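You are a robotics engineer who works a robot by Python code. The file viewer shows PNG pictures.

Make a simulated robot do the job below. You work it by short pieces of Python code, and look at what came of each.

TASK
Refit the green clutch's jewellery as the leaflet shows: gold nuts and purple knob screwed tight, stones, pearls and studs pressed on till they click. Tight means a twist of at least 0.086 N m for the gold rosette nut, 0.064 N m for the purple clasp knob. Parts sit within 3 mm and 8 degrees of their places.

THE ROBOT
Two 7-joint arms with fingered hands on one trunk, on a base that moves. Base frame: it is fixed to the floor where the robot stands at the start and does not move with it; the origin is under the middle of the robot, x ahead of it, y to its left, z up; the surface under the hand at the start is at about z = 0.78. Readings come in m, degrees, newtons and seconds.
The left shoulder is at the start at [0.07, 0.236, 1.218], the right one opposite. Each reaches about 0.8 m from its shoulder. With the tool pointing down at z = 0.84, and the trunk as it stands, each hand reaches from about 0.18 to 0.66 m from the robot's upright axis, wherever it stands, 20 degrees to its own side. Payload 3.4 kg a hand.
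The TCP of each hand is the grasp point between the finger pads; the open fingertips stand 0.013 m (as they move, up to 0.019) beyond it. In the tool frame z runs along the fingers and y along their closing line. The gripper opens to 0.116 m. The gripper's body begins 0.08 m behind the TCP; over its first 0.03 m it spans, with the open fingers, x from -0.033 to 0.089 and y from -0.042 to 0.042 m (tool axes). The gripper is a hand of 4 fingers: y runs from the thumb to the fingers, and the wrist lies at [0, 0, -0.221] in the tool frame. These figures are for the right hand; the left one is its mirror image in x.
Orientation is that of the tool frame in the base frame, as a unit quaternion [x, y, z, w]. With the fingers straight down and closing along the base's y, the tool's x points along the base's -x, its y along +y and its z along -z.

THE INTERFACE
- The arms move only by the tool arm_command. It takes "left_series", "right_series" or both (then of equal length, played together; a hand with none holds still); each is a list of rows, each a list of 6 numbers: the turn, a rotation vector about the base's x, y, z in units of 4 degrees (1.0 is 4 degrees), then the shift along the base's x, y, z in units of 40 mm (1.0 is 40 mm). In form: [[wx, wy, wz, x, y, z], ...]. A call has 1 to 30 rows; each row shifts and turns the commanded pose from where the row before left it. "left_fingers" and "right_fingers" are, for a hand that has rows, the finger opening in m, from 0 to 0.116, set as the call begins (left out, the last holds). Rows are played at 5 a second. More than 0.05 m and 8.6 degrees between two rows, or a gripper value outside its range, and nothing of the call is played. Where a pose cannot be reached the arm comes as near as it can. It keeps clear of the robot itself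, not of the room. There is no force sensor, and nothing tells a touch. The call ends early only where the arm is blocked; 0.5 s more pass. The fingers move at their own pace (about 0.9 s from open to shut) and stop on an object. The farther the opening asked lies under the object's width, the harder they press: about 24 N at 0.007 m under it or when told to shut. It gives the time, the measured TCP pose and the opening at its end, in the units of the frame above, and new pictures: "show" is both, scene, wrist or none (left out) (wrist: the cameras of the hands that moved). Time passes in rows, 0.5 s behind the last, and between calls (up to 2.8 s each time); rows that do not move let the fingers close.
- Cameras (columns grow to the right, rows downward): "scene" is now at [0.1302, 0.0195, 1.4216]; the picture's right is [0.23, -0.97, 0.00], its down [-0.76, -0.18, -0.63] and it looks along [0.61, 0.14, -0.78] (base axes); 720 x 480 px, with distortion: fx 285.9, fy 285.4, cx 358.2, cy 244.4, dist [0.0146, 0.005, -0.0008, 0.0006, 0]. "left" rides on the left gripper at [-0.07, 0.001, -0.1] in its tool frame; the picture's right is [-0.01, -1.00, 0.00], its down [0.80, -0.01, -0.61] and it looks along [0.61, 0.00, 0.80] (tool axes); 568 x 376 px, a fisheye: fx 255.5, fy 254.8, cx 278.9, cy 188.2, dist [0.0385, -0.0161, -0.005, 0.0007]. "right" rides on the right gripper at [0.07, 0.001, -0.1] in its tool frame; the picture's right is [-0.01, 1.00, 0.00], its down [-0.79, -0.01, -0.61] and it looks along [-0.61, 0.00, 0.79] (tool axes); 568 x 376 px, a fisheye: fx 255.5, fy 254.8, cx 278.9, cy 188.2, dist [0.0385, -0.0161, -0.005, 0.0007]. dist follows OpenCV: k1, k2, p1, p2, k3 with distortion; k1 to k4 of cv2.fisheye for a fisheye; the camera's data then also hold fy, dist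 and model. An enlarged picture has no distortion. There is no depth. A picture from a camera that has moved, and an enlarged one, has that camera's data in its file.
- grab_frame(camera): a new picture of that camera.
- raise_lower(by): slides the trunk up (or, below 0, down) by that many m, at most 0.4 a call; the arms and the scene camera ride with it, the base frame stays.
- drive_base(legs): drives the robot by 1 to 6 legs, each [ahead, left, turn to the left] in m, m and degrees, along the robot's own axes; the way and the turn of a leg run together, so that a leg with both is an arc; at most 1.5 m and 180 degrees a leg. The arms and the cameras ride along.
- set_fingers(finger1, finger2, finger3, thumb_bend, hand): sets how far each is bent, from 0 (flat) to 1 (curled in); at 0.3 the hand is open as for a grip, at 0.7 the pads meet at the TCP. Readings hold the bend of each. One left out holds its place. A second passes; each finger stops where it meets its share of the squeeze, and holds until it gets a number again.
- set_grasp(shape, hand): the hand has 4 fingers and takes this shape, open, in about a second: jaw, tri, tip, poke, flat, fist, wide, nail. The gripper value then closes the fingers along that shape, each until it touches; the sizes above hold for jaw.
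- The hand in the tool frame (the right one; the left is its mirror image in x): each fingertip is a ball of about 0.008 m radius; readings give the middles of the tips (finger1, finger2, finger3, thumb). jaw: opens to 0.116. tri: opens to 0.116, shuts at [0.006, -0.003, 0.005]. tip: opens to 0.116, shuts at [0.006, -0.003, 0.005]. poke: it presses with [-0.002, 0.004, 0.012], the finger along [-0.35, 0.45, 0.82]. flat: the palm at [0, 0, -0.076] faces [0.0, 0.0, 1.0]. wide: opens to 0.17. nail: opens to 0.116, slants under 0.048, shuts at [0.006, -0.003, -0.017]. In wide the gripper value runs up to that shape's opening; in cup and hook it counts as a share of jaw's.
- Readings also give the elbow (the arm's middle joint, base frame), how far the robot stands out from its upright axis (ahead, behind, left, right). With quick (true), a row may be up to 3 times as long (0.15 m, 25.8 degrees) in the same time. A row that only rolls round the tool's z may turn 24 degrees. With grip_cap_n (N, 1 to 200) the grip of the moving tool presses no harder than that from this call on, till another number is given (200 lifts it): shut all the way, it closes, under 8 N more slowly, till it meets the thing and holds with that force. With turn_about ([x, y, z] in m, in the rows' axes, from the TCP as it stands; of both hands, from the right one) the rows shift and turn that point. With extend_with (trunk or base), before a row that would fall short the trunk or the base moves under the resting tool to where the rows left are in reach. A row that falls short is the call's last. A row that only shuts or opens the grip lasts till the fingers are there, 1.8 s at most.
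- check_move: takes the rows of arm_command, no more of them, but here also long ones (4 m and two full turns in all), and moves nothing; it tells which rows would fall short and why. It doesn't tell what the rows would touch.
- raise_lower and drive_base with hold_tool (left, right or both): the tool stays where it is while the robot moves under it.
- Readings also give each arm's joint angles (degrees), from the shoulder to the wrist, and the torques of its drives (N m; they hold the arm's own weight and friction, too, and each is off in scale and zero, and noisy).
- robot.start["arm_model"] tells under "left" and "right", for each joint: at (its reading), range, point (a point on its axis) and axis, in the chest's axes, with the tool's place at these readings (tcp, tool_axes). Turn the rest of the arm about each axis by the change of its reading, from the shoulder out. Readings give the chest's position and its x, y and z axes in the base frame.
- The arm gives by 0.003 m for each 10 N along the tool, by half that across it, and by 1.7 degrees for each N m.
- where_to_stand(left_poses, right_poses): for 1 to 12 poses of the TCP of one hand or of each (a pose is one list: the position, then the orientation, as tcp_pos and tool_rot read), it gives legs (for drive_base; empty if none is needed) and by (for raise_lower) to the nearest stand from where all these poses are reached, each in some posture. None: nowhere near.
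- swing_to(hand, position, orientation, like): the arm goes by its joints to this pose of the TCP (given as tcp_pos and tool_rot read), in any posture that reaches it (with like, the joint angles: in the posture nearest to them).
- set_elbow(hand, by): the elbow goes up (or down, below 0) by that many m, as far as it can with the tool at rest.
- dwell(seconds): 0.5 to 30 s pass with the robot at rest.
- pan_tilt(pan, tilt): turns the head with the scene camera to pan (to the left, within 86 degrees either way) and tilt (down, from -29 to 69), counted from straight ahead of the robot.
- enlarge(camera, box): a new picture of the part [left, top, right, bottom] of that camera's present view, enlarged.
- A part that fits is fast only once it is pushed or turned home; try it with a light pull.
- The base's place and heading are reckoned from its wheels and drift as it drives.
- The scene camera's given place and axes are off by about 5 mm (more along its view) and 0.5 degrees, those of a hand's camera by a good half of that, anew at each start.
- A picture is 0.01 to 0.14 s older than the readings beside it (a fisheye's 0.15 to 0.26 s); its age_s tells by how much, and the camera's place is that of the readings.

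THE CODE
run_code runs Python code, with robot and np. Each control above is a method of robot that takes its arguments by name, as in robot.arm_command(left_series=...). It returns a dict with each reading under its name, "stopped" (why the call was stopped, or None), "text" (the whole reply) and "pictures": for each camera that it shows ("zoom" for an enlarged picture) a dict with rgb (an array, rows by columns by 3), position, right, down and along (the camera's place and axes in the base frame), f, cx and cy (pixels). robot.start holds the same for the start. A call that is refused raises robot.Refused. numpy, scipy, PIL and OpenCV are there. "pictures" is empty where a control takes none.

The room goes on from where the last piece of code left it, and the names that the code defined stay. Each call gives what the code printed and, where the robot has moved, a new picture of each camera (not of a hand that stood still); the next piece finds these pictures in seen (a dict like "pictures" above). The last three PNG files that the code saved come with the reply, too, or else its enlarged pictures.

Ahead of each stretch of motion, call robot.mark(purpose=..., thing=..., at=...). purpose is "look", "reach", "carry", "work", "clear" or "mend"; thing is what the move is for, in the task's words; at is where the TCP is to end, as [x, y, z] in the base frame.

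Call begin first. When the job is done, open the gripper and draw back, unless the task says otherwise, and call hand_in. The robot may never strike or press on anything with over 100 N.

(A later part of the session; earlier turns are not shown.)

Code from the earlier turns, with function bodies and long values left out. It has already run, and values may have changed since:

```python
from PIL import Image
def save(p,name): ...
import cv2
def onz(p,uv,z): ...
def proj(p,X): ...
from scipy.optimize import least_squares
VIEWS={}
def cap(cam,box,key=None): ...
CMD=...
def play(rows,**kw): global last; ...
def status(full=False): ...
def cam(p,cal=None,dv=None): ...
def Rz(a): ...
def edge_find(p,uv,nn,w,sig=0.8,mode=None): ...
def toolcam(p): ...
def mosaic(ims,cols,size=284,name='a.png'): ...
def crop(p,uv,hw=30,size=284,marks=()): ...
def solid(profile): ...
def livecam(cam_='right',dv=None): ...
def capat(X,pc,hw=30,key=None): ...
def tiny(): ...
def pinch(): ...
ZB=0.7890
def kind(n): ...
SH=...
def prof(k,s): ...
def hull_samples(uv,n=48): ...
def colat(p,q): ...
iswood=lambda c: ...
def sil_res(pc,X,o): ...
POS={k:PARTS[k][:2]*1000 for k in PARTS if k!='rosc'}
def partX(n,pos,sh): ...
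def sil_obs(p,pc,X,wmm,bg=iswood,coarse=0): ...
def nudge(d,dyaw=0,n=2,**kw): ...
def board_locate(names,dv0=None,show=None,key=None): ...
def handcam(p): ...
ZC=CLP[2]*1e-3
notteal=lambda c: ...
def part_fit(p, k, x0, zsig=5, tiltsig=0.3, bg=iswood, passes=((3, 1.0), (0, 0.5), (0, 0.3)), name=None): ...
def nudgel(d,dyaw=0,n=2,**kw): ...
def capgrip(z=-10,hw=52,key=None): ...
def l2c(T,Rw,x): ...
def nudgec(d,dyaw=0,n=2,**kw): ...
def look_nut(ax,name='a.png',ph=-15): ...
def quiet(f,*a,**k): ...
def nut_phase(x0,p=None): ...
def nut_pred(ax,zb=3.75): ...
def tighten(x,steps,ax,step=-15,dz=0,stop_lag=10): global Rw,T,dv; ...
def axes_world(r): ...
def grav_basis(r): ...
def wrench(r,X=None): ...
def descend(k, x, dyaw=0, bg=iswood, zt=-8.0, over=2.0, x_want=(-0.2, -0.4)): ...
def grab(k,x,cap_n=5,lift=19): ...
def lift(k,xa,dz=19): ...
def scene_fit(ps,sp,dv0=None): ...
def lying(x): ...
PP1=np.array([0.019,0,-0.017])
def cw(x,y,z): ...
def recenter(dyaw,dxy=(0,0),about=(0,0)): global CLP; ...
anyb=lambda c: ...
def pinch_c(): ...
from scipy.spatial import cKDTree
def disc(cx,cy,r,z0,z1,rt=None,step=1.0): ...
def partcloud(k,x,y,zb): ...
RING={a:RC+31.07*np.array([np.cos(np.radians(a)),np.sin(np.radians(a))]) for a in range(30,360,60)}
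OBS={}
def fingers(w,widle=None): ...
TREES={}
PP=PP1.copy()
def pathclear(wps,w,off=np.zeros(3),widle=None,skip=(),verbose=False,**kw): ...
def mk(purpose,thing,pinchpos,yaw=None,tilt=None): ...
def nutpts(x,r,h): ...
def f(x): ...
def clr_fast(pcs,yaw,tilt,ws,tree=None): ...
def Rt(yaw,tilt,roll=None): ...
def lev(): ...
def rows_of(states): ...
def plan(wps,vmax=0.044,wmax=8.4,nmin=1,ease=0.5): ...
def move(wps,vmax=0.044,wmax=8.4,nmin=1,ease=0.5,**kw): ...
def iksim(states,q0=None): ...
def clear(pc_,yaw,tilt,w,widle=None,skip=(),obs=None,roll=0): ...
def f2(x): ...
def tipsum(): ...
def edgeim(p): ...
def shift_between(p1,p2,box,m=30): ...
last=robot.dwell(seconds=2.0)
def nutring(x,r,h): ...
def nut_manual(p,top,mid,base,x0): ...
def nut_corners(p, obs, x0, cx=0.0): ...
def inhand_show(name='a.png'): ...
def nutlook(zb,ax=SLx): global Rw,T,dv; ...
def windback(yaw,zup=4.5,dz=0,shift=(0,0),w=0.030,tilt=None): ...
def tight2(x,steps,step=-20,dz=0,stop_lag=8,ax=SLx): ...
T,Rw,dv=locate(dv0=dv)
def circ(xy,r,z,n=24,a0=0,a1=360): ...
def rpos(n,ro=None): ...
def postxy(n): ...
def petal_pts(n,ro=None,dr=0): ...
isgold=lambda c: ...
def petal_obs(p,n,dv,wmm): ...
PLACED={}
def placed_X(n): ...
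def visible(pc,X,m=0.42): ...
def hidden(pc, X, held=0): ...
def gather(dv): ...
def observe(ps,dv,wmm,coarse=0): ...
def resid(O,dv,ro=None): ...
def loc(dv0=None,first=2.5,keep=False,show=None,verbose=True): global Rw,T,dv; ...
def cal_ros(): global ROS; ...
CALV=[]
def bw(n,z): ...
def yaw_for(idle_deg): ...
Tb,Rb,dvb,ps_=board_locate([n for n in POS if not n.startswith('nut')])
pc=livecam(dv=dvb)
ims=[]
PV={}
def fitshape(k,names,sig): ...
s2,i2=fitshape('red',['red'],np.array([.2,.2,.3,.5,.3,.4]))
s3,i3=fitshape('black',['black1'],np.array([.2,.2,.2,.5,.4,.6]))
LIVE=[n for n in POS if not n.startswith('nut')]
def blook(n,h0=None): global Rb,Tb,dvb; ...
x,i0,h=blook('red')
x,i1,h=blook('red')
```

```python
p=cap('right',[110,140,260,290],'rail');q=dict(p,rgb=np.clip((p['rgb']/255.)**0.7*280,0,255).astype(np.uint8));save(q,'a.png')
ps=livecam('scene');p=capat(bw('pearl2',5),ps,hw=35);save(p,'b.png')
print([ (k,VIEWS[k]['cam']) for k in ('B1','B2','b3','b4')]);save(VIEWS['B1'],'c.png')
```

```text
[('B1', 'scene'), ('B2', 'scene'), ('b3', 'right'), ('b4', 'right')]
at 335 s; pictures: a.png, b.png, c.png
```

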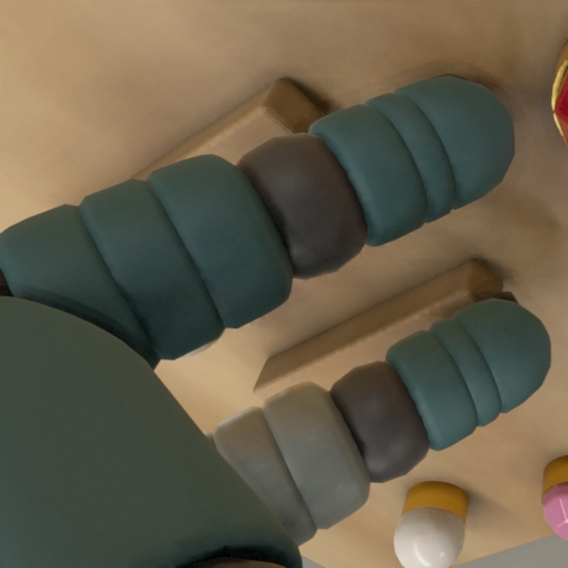

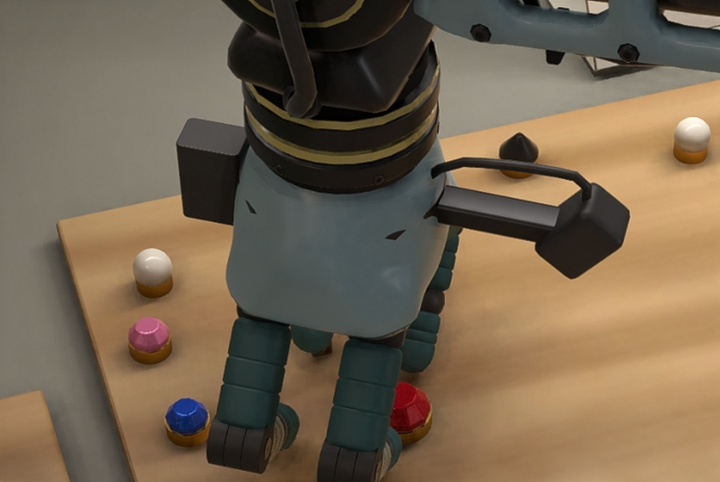

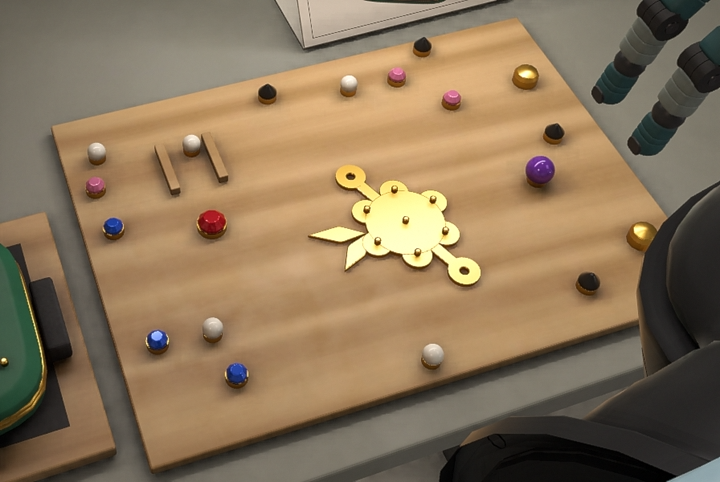

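```python
pB=VIEWS['B1'];ctl={'red':(211.5,221),'pearl2':(191.5,144),'blue1':(113.5,227),'pearl1':(96.5,152),'pearl4':(212.5,328),'black1':(267,93)}
dl=np.array([POS[n]-np.ravel(onz(pB,u,ZB+0.009))[:2]*1000 for n,u in ctl.items()]);print(dl.round(1));dl=dl[:3].mean(0)
for nm,top_,b_ in(('L',[(155,146),(163,145),(180,187),(171,189)],[(171,194),(180,193)]),('R',[(201,135),(209,133),(228,176),(219,178)],[(219,183),(228,182)])):
    print(nm,[(np.ravel(onz(pB,u,ZB+0.007))[:2]*1000+dl).round(1) for u in top_],[(np.ravel(onz(pB,u,ZB))[:2]*1000+dl).round(1) for u in b_])
pr=cam(VIEWS['rail'],None,dvb)
for u,z in(((477,258),0),((470,288),6),((470,288),7),((253,390),6),((253,390),7),((270,357),0),((283,78),0),((265,105),7),((327,112),0)):print(u,z,(np.ravel(onz(pr,u,ZB+z*1e-3))[:2]*1000).round(1))
print([((Tb+Rb@np.array(t))-[0,0,ZB]).round(4) for t in last['right_fingertips']]);tiny()
```

```text
[[ 9.9 -3.5]
 [11.6 -2.9]
 [11.1 -2. ]
 [11.1 -1.5]
 [ 7.2 -3.1]
 [15.7 -5.1]]
L [array([752.5, 224.3]), array([751.8, 217.8]), array([706. , 214.9]), array([706. , 222.1])] [array([706.5, 222.3]), array([705.6, 215.2])]
R [array([754. , 185.5]), array([754.4, 178.6]), array([706.7, 175.7]), array([706.6, 183.1])] [array([707.2, 183. ]), array([706.2, 175.9])]
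(477, 258) 0 [704.6 216. ]
(470, 288) 6 [705.1 216.5]
(470, 288) 7 [704.3 215.7]
(253, 390) 6 [755.3 218.9]
(253, 390) 7 [753.9 218.1]
(270, 357) 0 [753.3 218.1]
(283, 78) 0 [707.1 175.6]
(265, 105) 7 [706.7 175.5]
(327, 112) 0 [705.8 182.6]
[array([0.6438, 0.2112, 0.012 ]), array([0.6623, 0.2443, 0.0128]), array([0.7011, 0.2229, 0.0156]), array([0.6861, 0.1873, 0.0117])]
at 335 s; pictures: t.png
```

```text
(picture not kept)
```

```python
def boxcloud(x0,x1,y0,y1,h,skew=0):
    g=np.array([[x,y+skew*(x-x0),z] for x in np.arange(x0,x1+.1,1) for y in np.arange(y0,y1+.1,1) for z in np.arange(0,h+.1,1)]);return g
BOBS={n:partcloud(kind(n),*POS[n],0) for n in LIVE};BOBS['railL']=boxcloud(705,754,215,222,7,0.055);BOBS['railR']=boxcloud(706,754,175.5,183,7,0.055)
def bclear(n,yaw,tilt,w,widle=None,z=8.0):
    P,Rr,I=fingers(w,widle);X=(P-PP1*1000)@Rt(yaw,tilt,0).T+np.r_[POS[n],z];best=(99,'')
    for m,C in BOBS.items():
        if m==n or (m not in LIVE and not m.startswith('rail')):continue
        if 'b'+m not in TREES or TREES['b'+m][0] is not C:TREES['b'+m]=(C,cKDTree(C))
        best=min(best,(round(float((TREES['b'+m][1].query(X)[0]-Rr).min()),1),m))
    return best
print([(y,bclear('red',y,1,31)) for y in(61,70,79,90)])
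p=pinch();move([(p+[0,0,0.005],CMD['yaw']+9,1),(p+[0,0,0.0005]+Rz(CMD['yaw']+180)@[0.0003,0.0003,0],79,1)],wmax=6,ease=0.2);status();print(wrench(last));tipsum()
x,i1,h=blook('red');Image.fromarray(i1).save('a.png')
```

```text
[(61, (-6.1, 'railL')), (70, (-2.5, 'railL')), (79, (2.5, 'railL')), (90, (9.6, 'railL'))]
t 336.3 stop None tcp [0.6697 0.2161 0.7843] yaw 79.0 err mm [0.1 1.4 4.8] deg [ 0.32  0.23 -0.03] open 0.0318
  q [48.4, 70.1, -58.2, 98.9, -103.6, 83.2, 67.2] tau [9.87, 5.74, 6.25, 1.82, 0.0, -0.11, -0.03]
[ 0.3354  0.3959  0.5318 -0.0398]
  t 336.3 op 31.8 gap1 32.6 (mid 0.0) z1 -17.7 -17.1 | gap2 33.6 z2 -17.3 -15.9
board ['pearl4', 'pink1', 'blue1', 'blue3', 'red'] dv [ 0.09 -0.24  0.08 -0.06  0.22 -1.51] height 9.8 +-0.1 pinch-cmd [0.3 2.  2.7]
fit red [-1.12 -1.15 -9.66  0.   -0.01 -0.08] n 42 cost 10.7
at 336 s; pictures: scene, right, a.png
```

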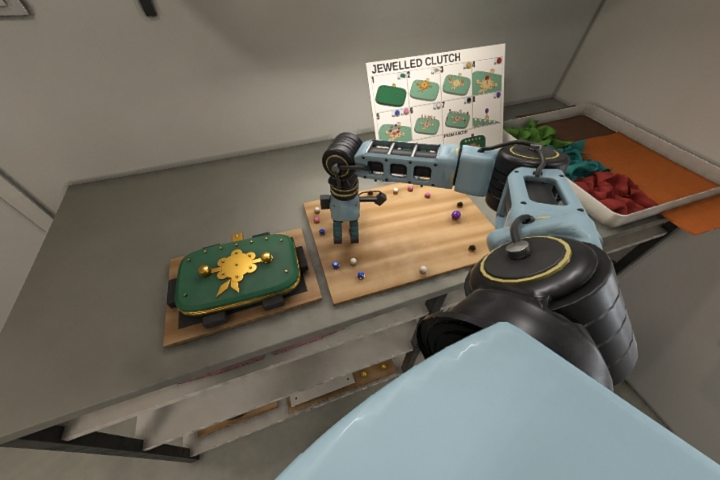

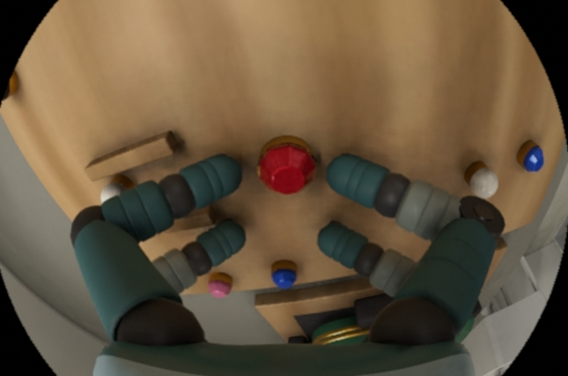

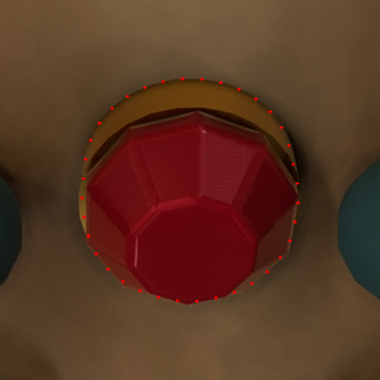

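```python
nudgel([-1.0,-0.7,-3.0],n=1);status();print(wrench(last))
x,i0,h=blook('red')
play([[0]*6]*7,right_fingers=0.0,grip_cap_n=4);tipsum();print(wrench(last))
Tb,Rb,dvb,_=board_locate([n for n in LIVE if n!='red'],dvb);h=((Tb+Rb@PP)[2]-ZB)*1000
pa=capgrip(hw=62);xa,i1=part_fit(pa,'red',[x[0],0,-h,0,0,0],zsig=0.2,tiltsig=2,passes=((2,0.8),(0,0.5),(0,0.3)))
mk('carry','red stone',cw(0,0.6,13),61,1)
nudge([0,0,10],n=2);status();tipsum()
pb=capgrip(hw=62);xb,i2=part_fit(pb,'red',xa,zsig=0.5,tiltsig=2,passes=((0,0.8),(0,0.5),(0,0.3)));print(shift_between(pa,pb,(190,200,380,400)))
Image.fromarray(np.concatenate([pa['rgb'],pb['rgb']],1)).save('b.png');mosaic([i0,i1,i2],3,380)
```

```text
t 336.9 stop None tcp [0.6696 0.2174 0.7808] yaw 79.0 err mm [0.5 1.6 4.3] deg [ 0.04 -0.15  0.13] open 0.0311
  q [48.3, 70.0, -58.3, 99.0, -104.0, 83.0, 67.3] tau [6.47, 3.21, 4.29, 1.95, 0.45, 0.08, -0.01]
[-2.1554  0.6586 -5.5851 -0.0104]
board ['pearl2', 'pearl4', 'pink1', 'blue1', 'blue3', 'red'] dv [ 0.06 -0.15  0.21  0.39  0.02 -1.89] height 8.7 +-0.1 pinch-cmd [0.7 1.5 4.6]
fit red [-0.5  -1.11 -8.44 -0.   -0.02 -0.14] n 45 cost 14.9
  t 338.7 op 13.6 gap1 17.5 (mid 0.5) z1 -17.4 -17.6 | gap2 -2.5 z2 -17.4 -18.3
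[-0.7527  0.0649 -2.306   0.0366]
board ['pearl2', 'pearl4', 'blue1', 'blue3'] dv [-0.01 -0.15  0.37 -0.46  0.52 -2.05] height 7.1 +-0.1 pinch-cmd [-0.4  2.2  3. ]
fit red [ 0.18 -0.05 -7.03 -0.   -0.18 -1.87] n 34 cost 7.3
t 339.6 stop None tcp [0.6669 0.2176 0.7898] yaw 79.0 err mm [-2.2  1.8  3.3] deg [ 0.22 -0.01  0.13] open 0.0128
  q [48.8, 70.4, -57.8, 99.7, -103.3, 83.9, 67.5] tau [10.03, 5.93, 6.6, 2.06, 0.11, 0.0, -0.06]
  t 339.6 op 12.8 gap1 17.5 (mid 0.5) z1 -17.4 -17.6 | gap2 -2.5 z2 -17.4 -18.3
fit red [ 0.49 -0.17 -7.45 -0.    0.54 -2.07] n 33 cost 8.5
(np.int64(2), np.int64(-5), 0.92)
at 340 s; pictures: scene, right, b.png, a.png
```

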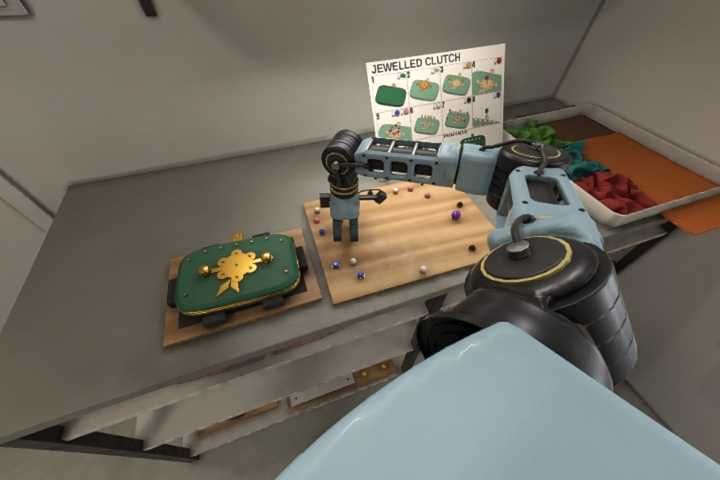

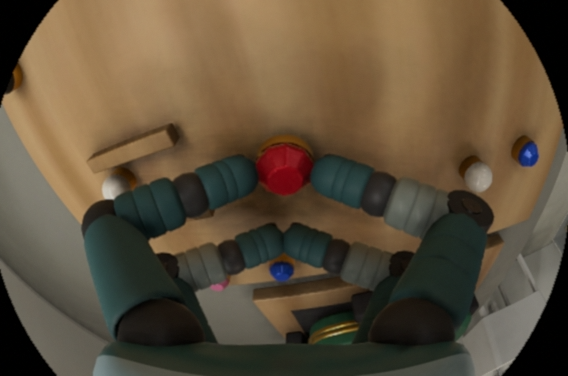

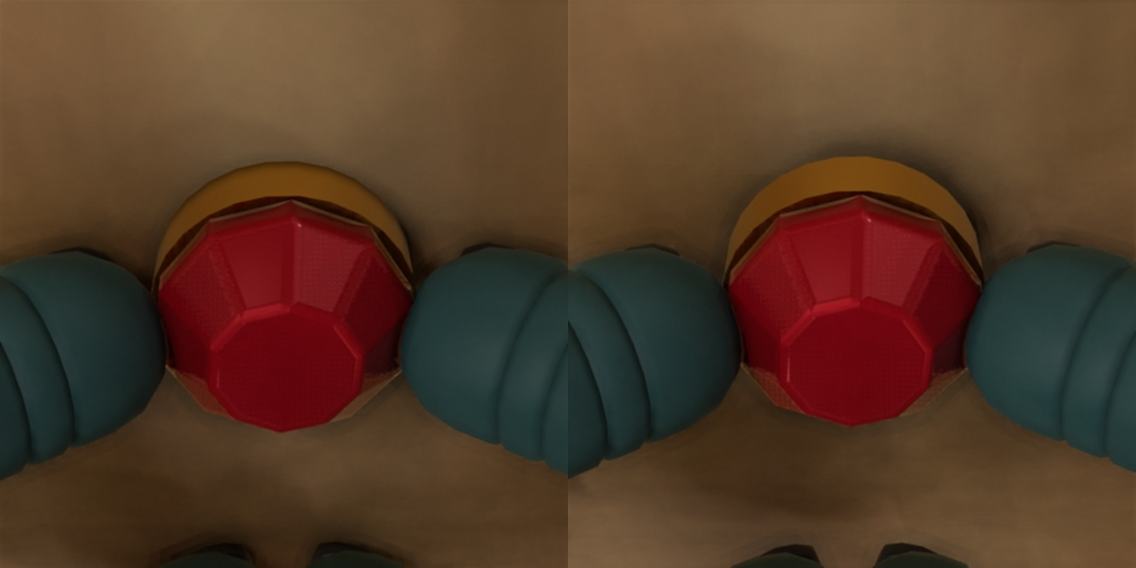

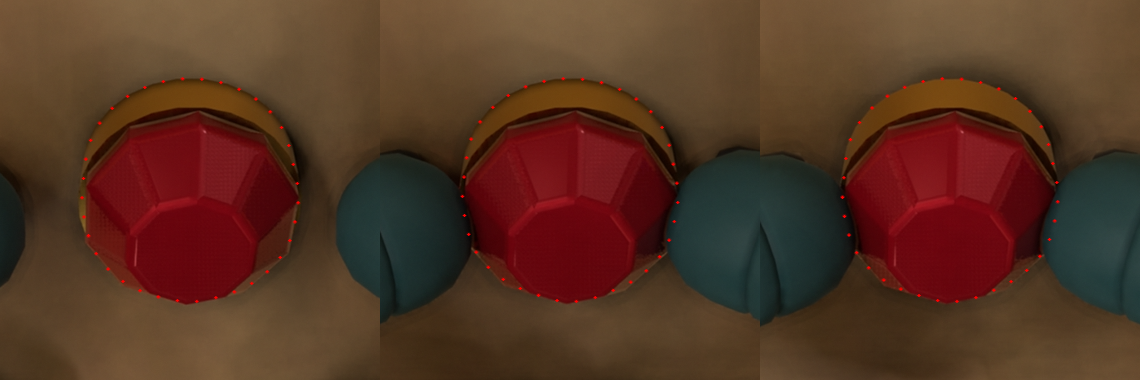

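```python
def base_fit(p,k,x0,free=(0,1),amax=66,passes=(1.0,0.5,0.3),bg=None):
    ph=handcam(p);x=np.array(x0[:3],float);R_=SH[k][0];a=np.radians(np.linspace(-amax,amax,30))
    C=np.c_[R_*np.cos(a),R_*np.sin(a),0*a];kk=p['f']/np.linalg.norm(ph['position'])*1e-3
    for w in passes:
        uv=proj(ph,(C+x)*1e-3);t=np.gradient(uv,axis=0);nn=np.c_[t[:,1],-t[:,0]];nn/=np.linalg.norm(nn,axis=1)[:,None];nn*=-np.sign(nn[15,1])
        e,g=edge_find(p,uv,nn,max(2,w*kk),mode='log');wt=(g>1.0)*notteal(colat(p,e+nn*5))*1.0
        def f(y):
            z=x.copy();z[list(free)]=y;r=((proj(ph,(C+z)*1e-3)-e)*nn).sum(1)*wt/0.8;return np.sign(r)*np.sqrt(np.log1p(r*r))
        s=least_squares(f,x[list(free)]);x[list(free)]=s.x
    return x,s.cost,int(wt.sum())
xa3,c1,n1=base_fit(pa,'red',xa*[1,1,0,0,0,0]+[0,0,-h,0,0,0]);xb3,c2,n2=base_fit(pb,'red',xa3,free=(1,2));print(xa3,c1,n1,xb3,c2,n2)
XH=xb3;PH=pb
OFC=np.array([-.0012,-.002,-.001])
Y=yaw_for(150);tg=cw(*rpos('C'),22.5)+OFC
wps=[(bw('red',50)+[-0.004,0.02,0],76,1),(cw(115,3,48),70,1),(cw(25,1,36)+OFC,63,1),(tg,Y,1)]
st,rows=plan(wps,vmax=0.03);print(len(st));print(np.round((st[:,:3]-[0,0,ZC])*1000))
move(wps,vmax=0.03);status();tipsum()
pcur=capgrip(hw=62);print(shift_between(pb,pcur,(190,200,380,400)));save(pcur,'a.png')
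O=loc(keep=True);print(l2c(T,Rw,XH))
```

```text
[-0.0639  0.0011 -7.1199] 8.617712620339116 30 [-0.0639 -0.2049 -8.1108] 11.134084966680877 30
13
[[664. 204. -13.]
 [662. 213.   3.]
 [658. 228.  14.]
 [649. 247.  25.]
 [636. 271.  35.]
 [622. 299.  42.]
 [611. 327.  47.]
 [606. 354.  48.]
 [604. 381.  45.]
 [603. 407.  41.]
 [602. 429.  36.]
 [602. 446.  29.]
 [601. 458.  21.]]
t 343.5 stop None tcp [0.6107 0.4745 0.8424] yaw 61.0 err mm [ 0.  -0.3  7. ] deg [ 0.4  -0.1   0.09] open 0.0125
  q [65.9, 26.1, -63.2, 82.1, -114.3, 99.9, 107.9] tau [13.64, -0.16, 5.45, 1.71, -0.03, -0.03, -0.16]
  t 343.5 op 12.5 gap1 17.5 (mid 0.5) z1 -17.4 -17.6 | gap2 -2.5 z2 -17.4 -18.3
(np.int64(2), np.int64(-1), 0.66)
loc P1:24 P3:24 P4:24 FL:23 FR:24 R30:26 R150:26 R270:13 R330:26 dv [ 0.08 -0.15 -0.18  1.46 -0.4  -1.81] sd [0.03 0.03 0.07] cost 10 | pinch [ 3.02  0.52 25.11] true-cmd [ 1.2 -1.   3.6]
[ 2.8058  0.4026 17.0025]
at 344 s; pictures: scene, right, a.png
```

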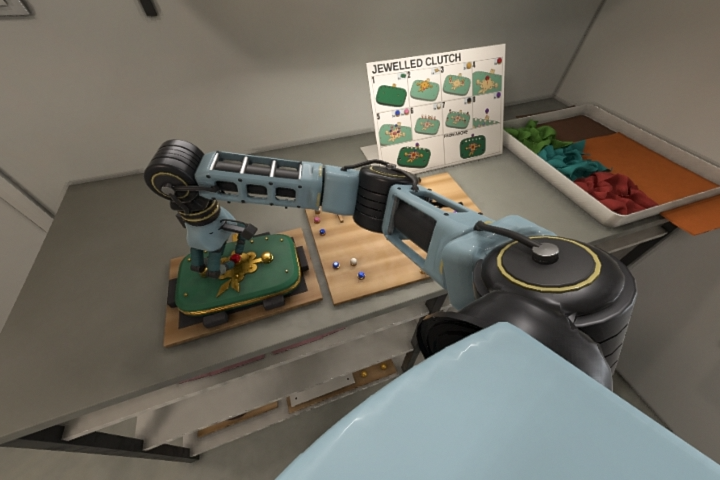

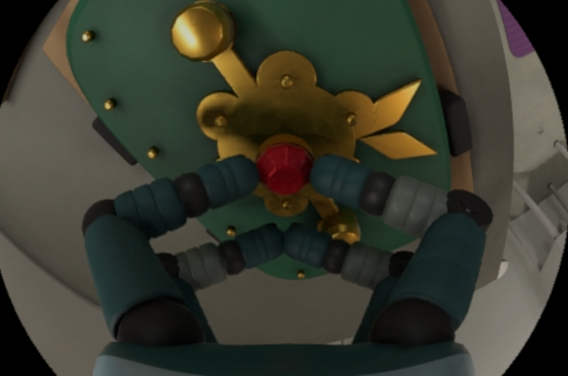

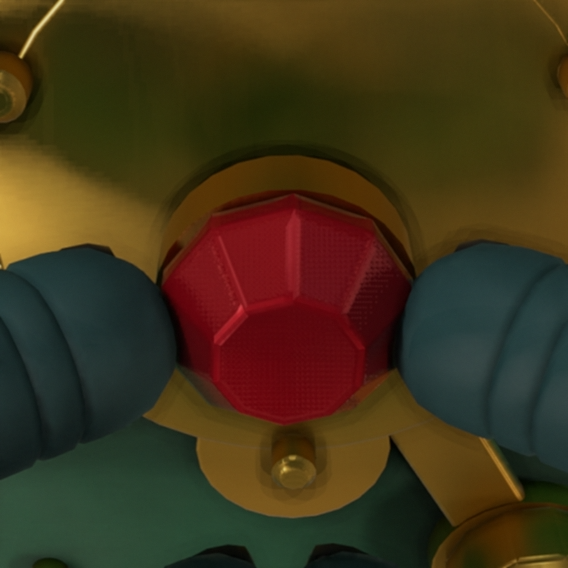

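```python
def held(k,verbose=True):
    global XH
    p=capgrip(hw=62);x,c,n=base_fit(p,k,XH,free=(1,2),passes=(0.6,0.4,0.3));sh=shift_between(PH,p,(215,215,355,385))
    if verbose:print('  in hand',x.round(2),'cost %.0f n %d'%(c,n),'gem shift',[int(sh[0]),int(sh[1]),sh[2]])
    return p,x,c,n
def step_to(post,k,zb,gain=1.0,n=2):
    c=l2c(T,Rw,XH);d=np.r_[postxy(post),zb]-c;nudgec([d[0]*gain,d[1]*gain,d[2]],n=n)
    loc(first=1.5,keep=len(CALV)<8);print('  base',l2c(T,Rw,XH).round(2),'miss',(l2c(T,Rw,XH)[:2]-postxy(post)).round(2),'F',wrench(last)[:3].round(1),'err',((np.array(last['right_tcp_pos'])-CMD['pos'])*1000).round(1))
p,XH,c,n=held('red')
step_to('C','red',10.8);p,x,c,n=held('red');save(p,'a.png')
```

```text
in hand [-0.06 -0.27 -8.35] cost 10 n 30 gem shift [3, -2, 0.58]
loc P1:24 P3:24 P4:24 FL:23 FR:24 R30:26 R150:26 R270:13 R330:26 dv [ 0.06 -0.17 -0.12  1.4  -2.61 -1.66] sd [0.02 0.02 0.07] cost 11 | pinch [-1.    1.98 18.55] true-cmd [2.4 0.3 3. ]
  base [-1.24  1.8  10.2 ] miss [-1.25  1.23] F [ 0.4 -0.1  0.4] err [-0.   1.1  5.2]
  in hand [-0.06 -0.26 -8.4 ] cost 12 n 30 gem shift [3, -2, 0.58]
at 344 s; pictures: scene, right, a.png
```

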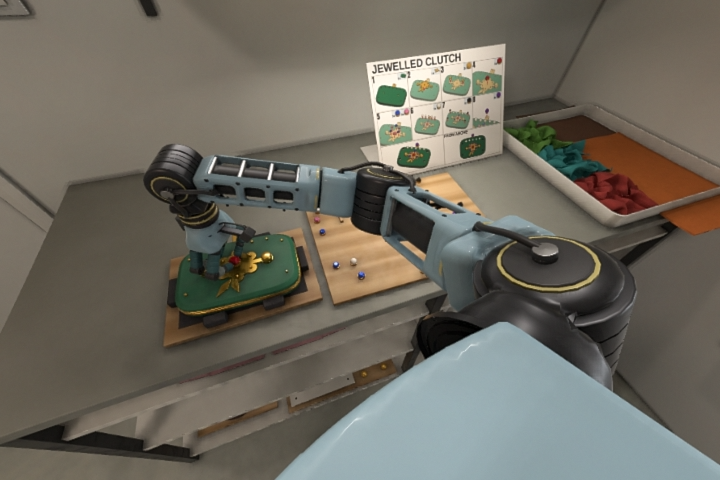

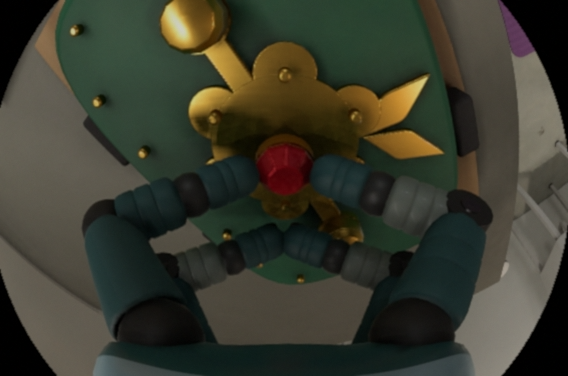

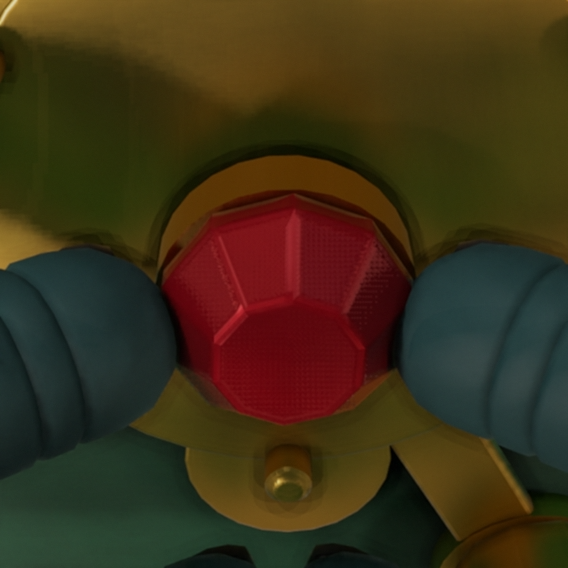

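```python
step_to('C','red',8.6,n=2);p,x,c,n=held('red');save(p,'a.png')
```

```text
loc P0:18 P3:24 P4:24 FL:23 FR:24 R30:26 R150:26 R270:12 R330:26 dv [ 0.04 -0.21 -0.15  2.23 -2.03  0.42] sd [0.02 0.02 0.06] cost 11 | pinch [ 0.19  1.22 17.27] true-cmd [2.9 0.3 3.3]
  base [-0.07  1.04  8.92] miss [-0.07  0.47] F [ 0.  -0.   0.1] err [2.1 1.1 4.4]
  in hand [-0.06 -0.23 -8.44] cost 12 n 30 gem shift [3, -2, 0.58]
at 345 s; pictures: scene, a.png
```

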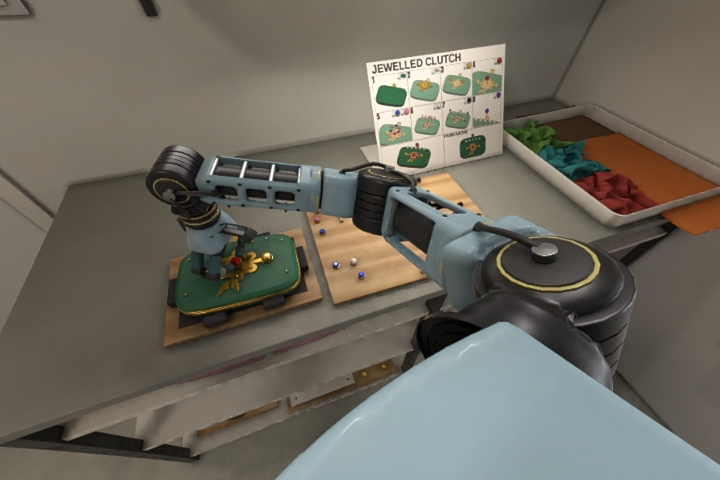

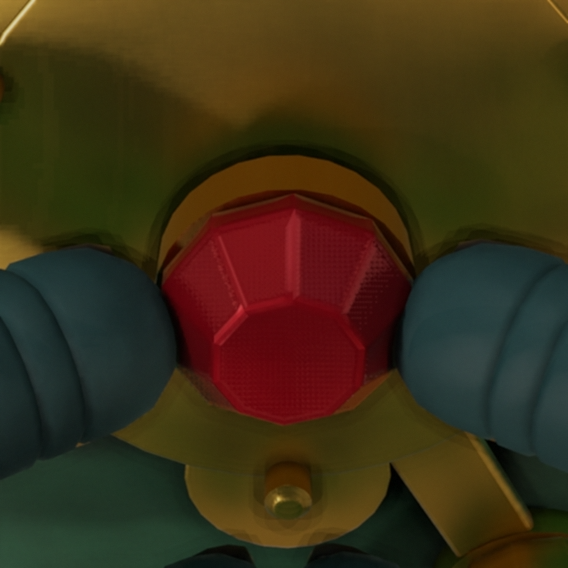

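```python
mk('work','red stone',cw(0,0.6,12),61,1)
step_to('C','red',4.3,n=2);p,x,c,n=held('red');tipsum();print(l2c(T,Rw,x));save(p,'a.png')
```

```text
loc P0:22 P3:24 P4:24 FL:21 FR:24 R30:26 R90:6 R150:16 R210:6 R270:13 R330:26 dv [ 0.11 -0.23 -0.17  0.99 -2.07 -0.82] sd [0.03 0.02 0.06] cost 13 | pinch [ 0.27  0.6  13.36] true-cmd [2.7 0.3 4. ]
  base [0.03 0.44 5.  ] miss [ 0.02 -0.14] F [ 0.2 -0.  -3. ] err [0.8 1.9 4.5]
  in hand [-0.06 -0.25 -8.35] cost 11 n 30 gem shift [3, -1, 0.57]
  t 345.8 op 12.5 gap1 17.5 (mid 0.5) z1 -17.4 -17.6 | gap2 -2.5 z2 -17.4 -18.3
[0.034  0.4567 5.007 ]
at 346 s; pictures: scene, right, a.png
```

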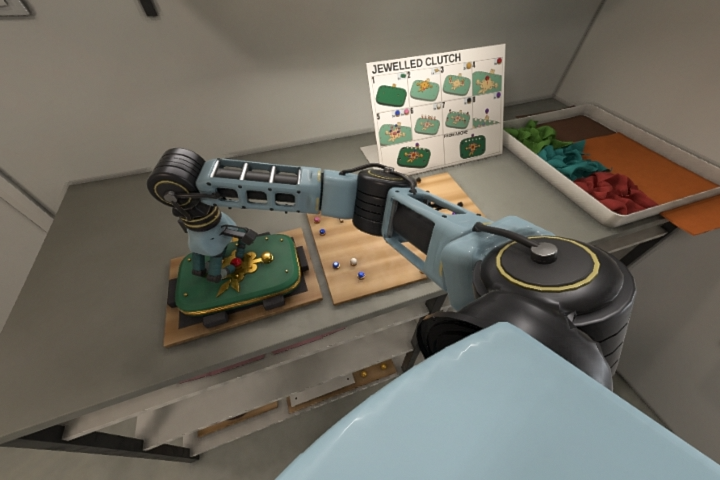

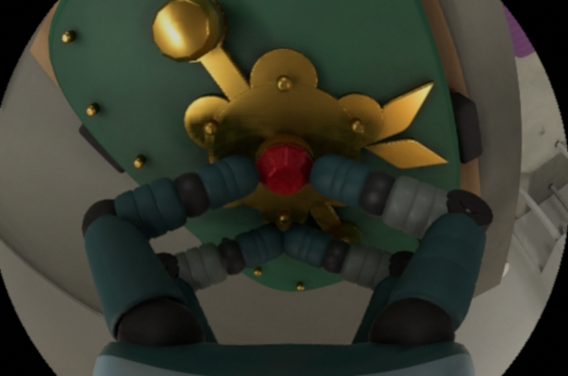

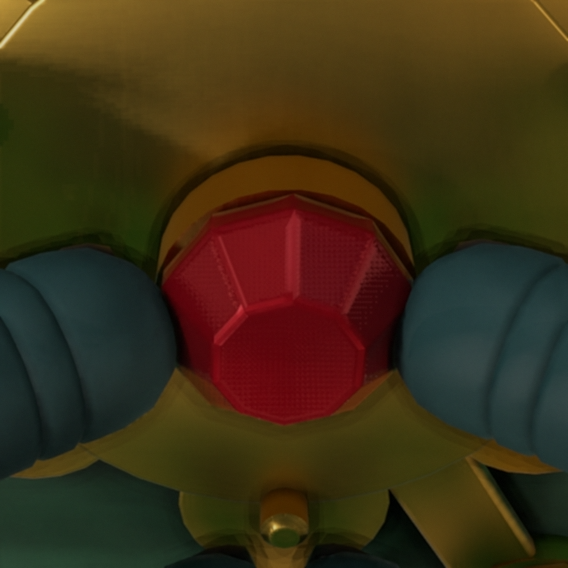

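```python
def seat(post,k,x0=None):
    # height of the part's base from its rim, taking it to stand on the post's axis
    p=capgrip(hw=62);xp=nut_pred(postxy(post),4.0 if post[0] in 'CR' else 0.3);best=None
    for dz in(0,1.5):
        x,c,n=base_fit(p,k,xp+[0,0,dz],free=(1,2),passes=(0.8,0.4,0.3))
        if best is None or c/max(n,1)<best[1]/max(best[2],1):best=(x,c,n)
    x,c,n=best;b=l2c(T,Rw,x);print('  seat: base height %.2f side miss %.2f cost %.0f n %d'%(b[2],x[1]-xp[1],c,n))
    ph=handcam(p);uv=proj(ph,solid(prof(k,SH[k]))+x*1e-3);return b[2],crop(p,(uv.min(0)+uv.max(0))/2,np.ptp(uv,axis=0).max()*.75,380,marks=hull_samples(uv,30)[0])
h0,i0=seat('C','red')
nudge([0,0,-3.0],n=3,right_fingers=0.0,grip_cap_n=200);tipsum();status();print(wrench(last))
loc(first=1.5);h1,i1=seat('C','red');mosaic([i0,i1],2,380)
```

```text
seat: base height 4.86 side miss -0.13 cost 12 n 30
  t 347.0 op 11.5 gap1 15.8 (mid -0.6) z1 -18.9 -19.0 | gap2 -5.3 z2 -18.9 -18.3
t 347.0 stop None tcp [0.6104 0.4791 0.8257] yaw 61.0 err mm [1.2 2.9 5.4] deg [0.18 0.04 0.09] open 0.0115
  q [65.0, 25.3, -64.1, 80.6, -115.3, 98.3, 107.4] tau [10.68, 0.4, 3.57, 2.39, 0.45, 0.19, 0.01]
[-2.454  -0.9257 -5.9    -0.044 ]
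loc P0:21 P3:24 P4:24 FL:21 FR:24 R30:23 R270:12 R330:25 dv [ 0.08 -0.03 -0.18  2.12 -1.45 -1.13] sd [0.03 0.02 0.08] cost 11 | pinch [-0.39  0.7  10.62] true-cmd [2.8 1.  4.3]
  seat: base height 3.61 side miss 0.11 cost 15 n 30
at 347 s; pictures: scene, a.png
```

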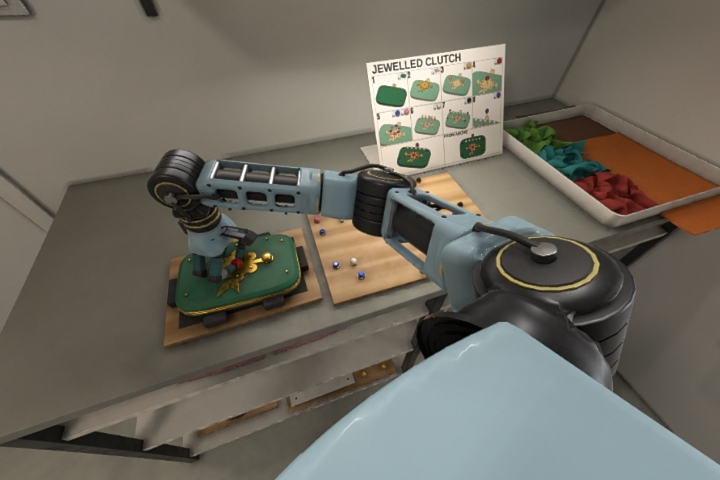

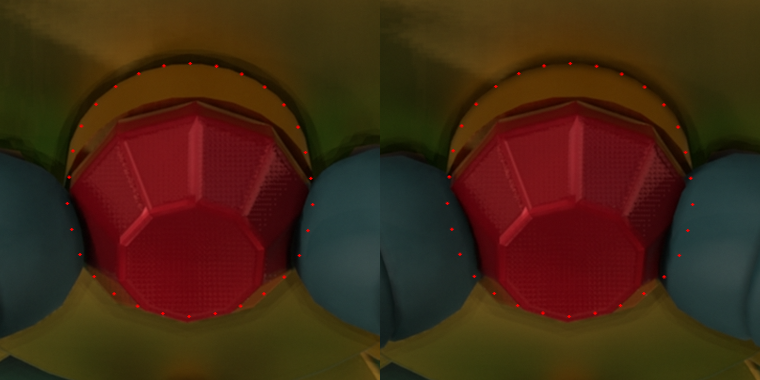

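```python
play([[0]*6]*1,right_fingers=0.0,grip_cap_n=3);tipsum()
nudge([0,0,8.0],n=3);tipsum();status();print(wrench(last))
loc(first=1.5);h1,i1=seat('C','red');Image.fromarray(i1).save('a.png');save(capgrip(hw=62),'b.png')
```

```text
t 347.9 op 12.6 gap1 17.3 (mid 0.0) z1 -19.3 -19.1 | gap2 -3.7 z2 -17.4 -19.4
  t 349.2 op 11.8 gap1 17.0 (mid 0.4) z1 -17.5 -17.7 | gap2 -3.0 z2 -17.4 -18.1
t 349.2 stop None tcp [0.6102 0.4772 0.8317] yaw 61.0 err mm [1.  1.  3.4] deg [ 0.4  -0.1   0.09] open 0.0118
  q [65.3, 25.6, -63.8, 81.3, -114.9, 98.9, 107.8] tau [14.42, -0.31, 6.05, 2.17, 0.01, 0.08, -0.09]
[ 0.0937 -0.3583  1.067   0.0181]
loc P0:24 P3:24 P4:24 FL:21 FR:24 R30:26 R150:22 R270:12 R330:26 dv [ 0.11 -0.19 -0.17  2.   -2.03 -1.34] sd [0.03 0.02 0.07] cost 12 | pinch [ 0.49  0.21 16.01] true-cmd [2.3 0.1 1.7]
  seat: base height 3.59 side miss 0.07 cost 11 n 30
at 349 s; pictures: scene, right, a.png, b.png
```

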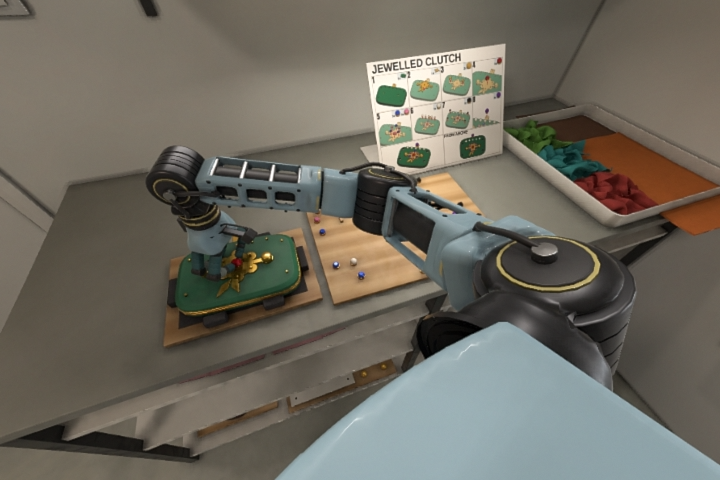

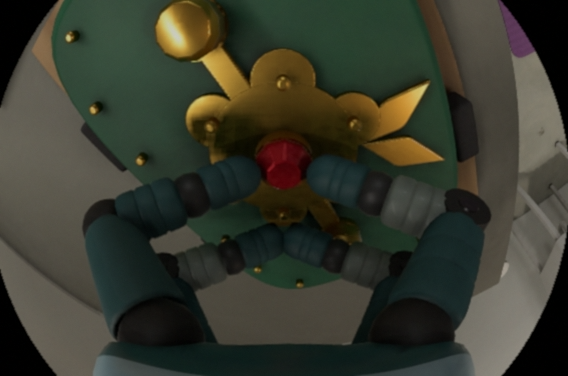

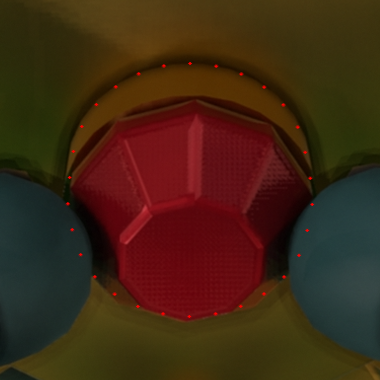

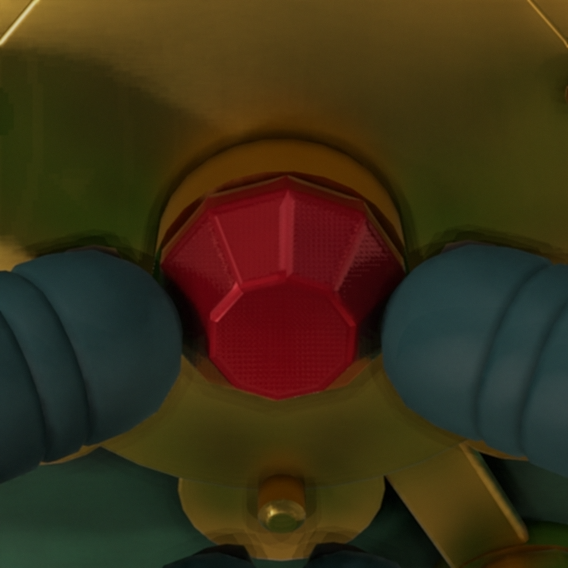

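```python
def placed(post,k,name,zb):
    PLACED[post]=(k,zb);OBS[post]=partcloud(k,*postxy(post),zb)
    if name in LIVE:LIVE.remove(name)
placed('C','red','red',3.65)
ps=livecam('scene');p=cap('scene',[440,45,510,115]);p2=cap('scene',[372,95,442,175]);p3=cap('scene',[436,115,506,170])
Image.fromarray(np.concatenate([cv2.resize(q['rgb'],(720,480)) for q in(p2,p3)],1)).save('a.png')
def spans(vals,ys,thr):
    out=[];s=None
    for y,v in zip(ys,vals):
        if v>=thr and s is None:s=y
        if v<thr and s is not None:out.append((s,prev));s=None
        prev=y
    if s is not None:out.append((s,prev))
    return out
full=dict(OBS)
for a in RING:full['R%d'%a]=partcloud('stone',*rpos('R%d'%a),3.7)
ys=list(range(5,341,5))
for a in RING:
    n='R%d'%a
    for nm,ob in(('bare',OBS),('full',full)):
        v=[min(clear([*rpos(n),12.0],y,1,10.5,-3,skip=[n,'ros'],obs=ob))[0] for y in ys];print(n,nm,spans(v,ys,1.5))
ys2=list(range(-40,286,5))
for n in LIVE:print(n,POS[n].round(),spans([min(bclear(n,y,1,24)[0],bclear(n,y,1,10,-3)[0]) for y in ys2],ys2,2.0))
```

```text
R30 bare [(300, 305)]
R30 full [(300, 300)]
R90 bare [(5, 30), (335, 340)]
R90 full []
R150 bare [(55, 60)]
R150 full [(60, 60)]
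R210 bare [(125, 125)]
R210 full []
R270 bare [(130, 230)]
R270 full [(180, 180)]
R330 bare [(235, 240)]
R330 full [(240, 240)]
pearl1 [757. 272.] [(-40, 45), (110, 115)]
pearl2 [746. 196.] [(265, 275)]
pearl3 [777.  48.] [(-30, -20), (40, 125), (145, 160), (200, 210)]
pearl4 [572. 223.] [(-40, -25), (20, 30), (250, 255)]
pearl5 [512.  79.] [(-40, 285)]
pink1 [724. 280.] [(40, 45), (120, 130)]
pink2 [778.   3.] [(155, 160)]
pink3 [740. -33.] [(-30, -20), (105, 115), (150, 285)]
blue1 [681. 274.] [(70, 80), (120, 260)]
blue2 [574. 263.] [(-30, -30), (25, 130), (150, 150), (205, 205)]
blue3 [534. 215.] [(70, 75), (130, 130), (150, 255)]
black1 [788. 118.] [(-30, 195), (220, 285)]
black2 [808. -33.] [(-40, 20), (60, 70), (190, 200), (245, 285)]
black3 [ 682. -100.] [(-40, 20), (260, 285)]
black4 [540. -57.] [(-40, 285)]
knob [642. -65.] [(25, 35), (65, 210), (245, 255)]
at 349 s; pictures: a.png
```

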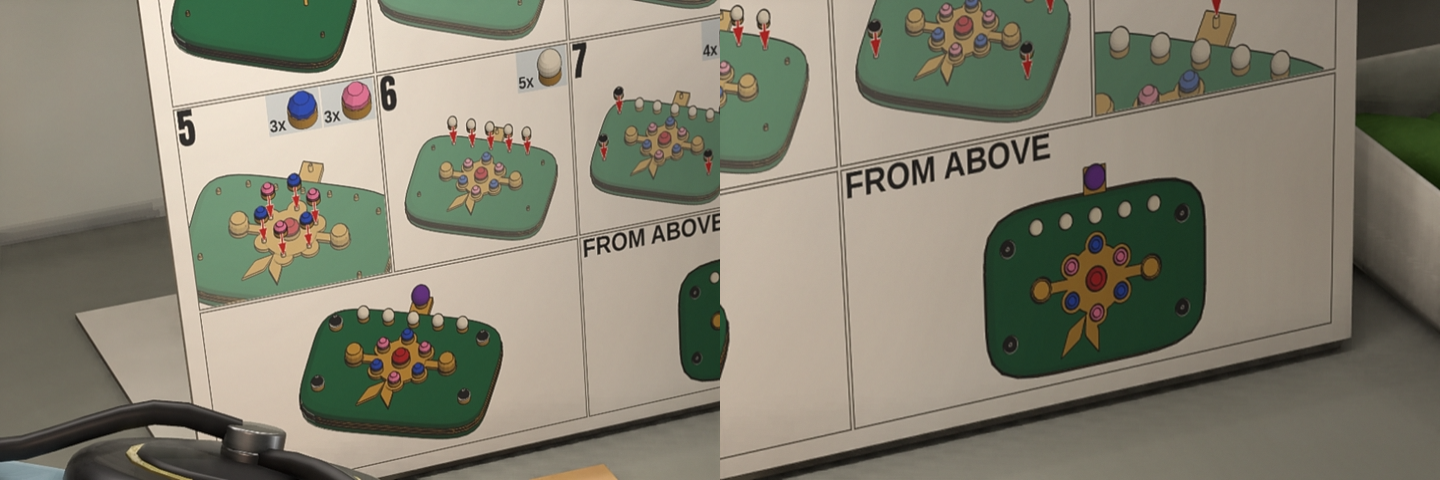

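```python
p=livecam();pt=toolcam(p);t=np.array(last['right_fingertips'])*1000
P,Rr,I=fingers(t[0,1]-t[3,1]-16,t[1,1]-t[2,1]-16)
big=cv2.resize(np.clip((p['rgb']/255.)**0.6*290,0,255).astype(np.uint8)[130:350,60:510],None,fx=3.4,fy=3.4,interpolation=cv2.INTER_CUBIC)
for c,r in list(zip(P,Rr)):
    pass
sel=[i for i in range(len(P)) if i%14 in(0,6,13)]
for i in sel:
    c=P[i]*1e-3-[0,0,0.0005];d=c-pt['position'];d/=np.linalg.norm(d);e1=np.cross(d,[0,1,0]);e1/=np.linalg.norm(e1);e2=np.cross(d,e1);a=np.linspace(0,6.28,40)
    uv=(proj(pt,c+Rr[i]*1e-3*(np.outer(np.cos(a),e1)+np.outer(np.sin(a),e2)))-[60,130]+.5)*3.4
    for u in uv:cv2.circle(big,(int(u[0]),int(u[1])),1,(255,0,0),-1)
Image.fromarray(big).save('a.png')
p2=capat(pinch()+[0,0,0.02],ps,hw=34);pc2=cam(p2,None,np.zeros(6));Image.fromarray(np.clip((p2['rgb']/255.)**0.7*280,0,255).astype(np.uint8)).save('b.png')
```

```text
at 349 s; pictures: a.png, b.png
```

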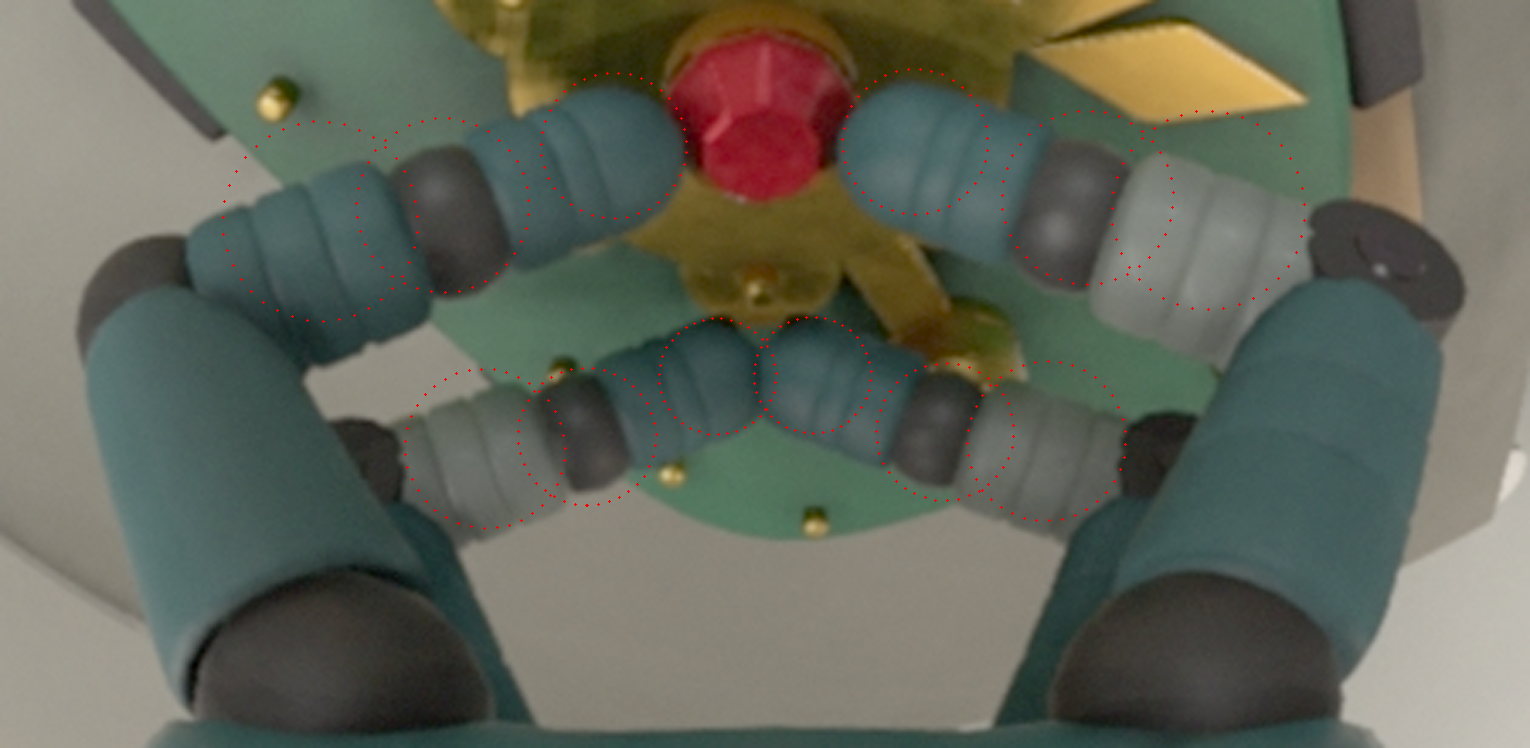

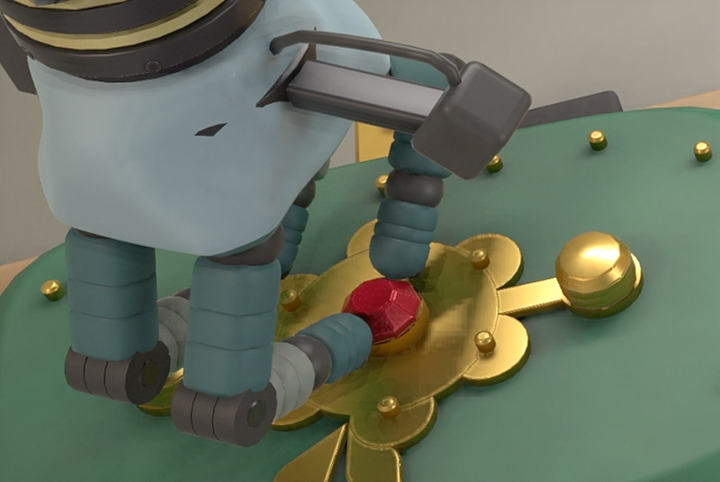

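```python
def onx_(u,x):
    u=np.array(u)/3.4+[60,130]-.5
    s=least_squares(lambda y:proj(pt,np.r_[x,y]*1e-3)[0]-u,[0,-25.]);return s.x.round(1)
for nm,x,us in(('tip',19,[(615,152),(912,152)]),('DIP',19,[(453,220),(1072,213)]),('mid',19,[(310,265),(1200,250)]),('PIP',19,[(135,300),(1388,268)]),('tip2',-19,[(708,375),(815,375)]),('DIP2',-19,[(582,433),(937,429)]),('mid2',-19,[(470,458),(1040,458)]),('PIP2',-19,[(360,462),(1165,458)])):print(nm,[onx_(u,x) for u in us])
print(t)
```

```text
tip [array([-16.2, -18.8]), array([ 15.8, -19.5])]
DIP [array([-31.4, -30.4]), array([ 30.7, -30.5])]
mid [array([-44.9, -37.4]), array([ 42.7, -36.8])]
PIP [array([-64.1, -43.3]), array([ 65. , -40.8])]
tip2 [array([ -7.8, -17.2]), array([  6.8, -17.4])]
DIP2 [array([-24. , -27.4]), array([ 22.2, -27.5])]
mid2 [array([-38.3, -32.1]), array([ 35. , -33.1])]
PIP2 [array([-53.6, -33.9]), array([ 52.4, -34.8])]
[[ 19.3  16.9 -17.5]
 [-19.6   5.7 -17.4]
 [-18.8  -7.3 -18.1]
 [ 19.6 -16.1 -17.7]]
at 349 s; pictures: none, as the robot has not moved
```

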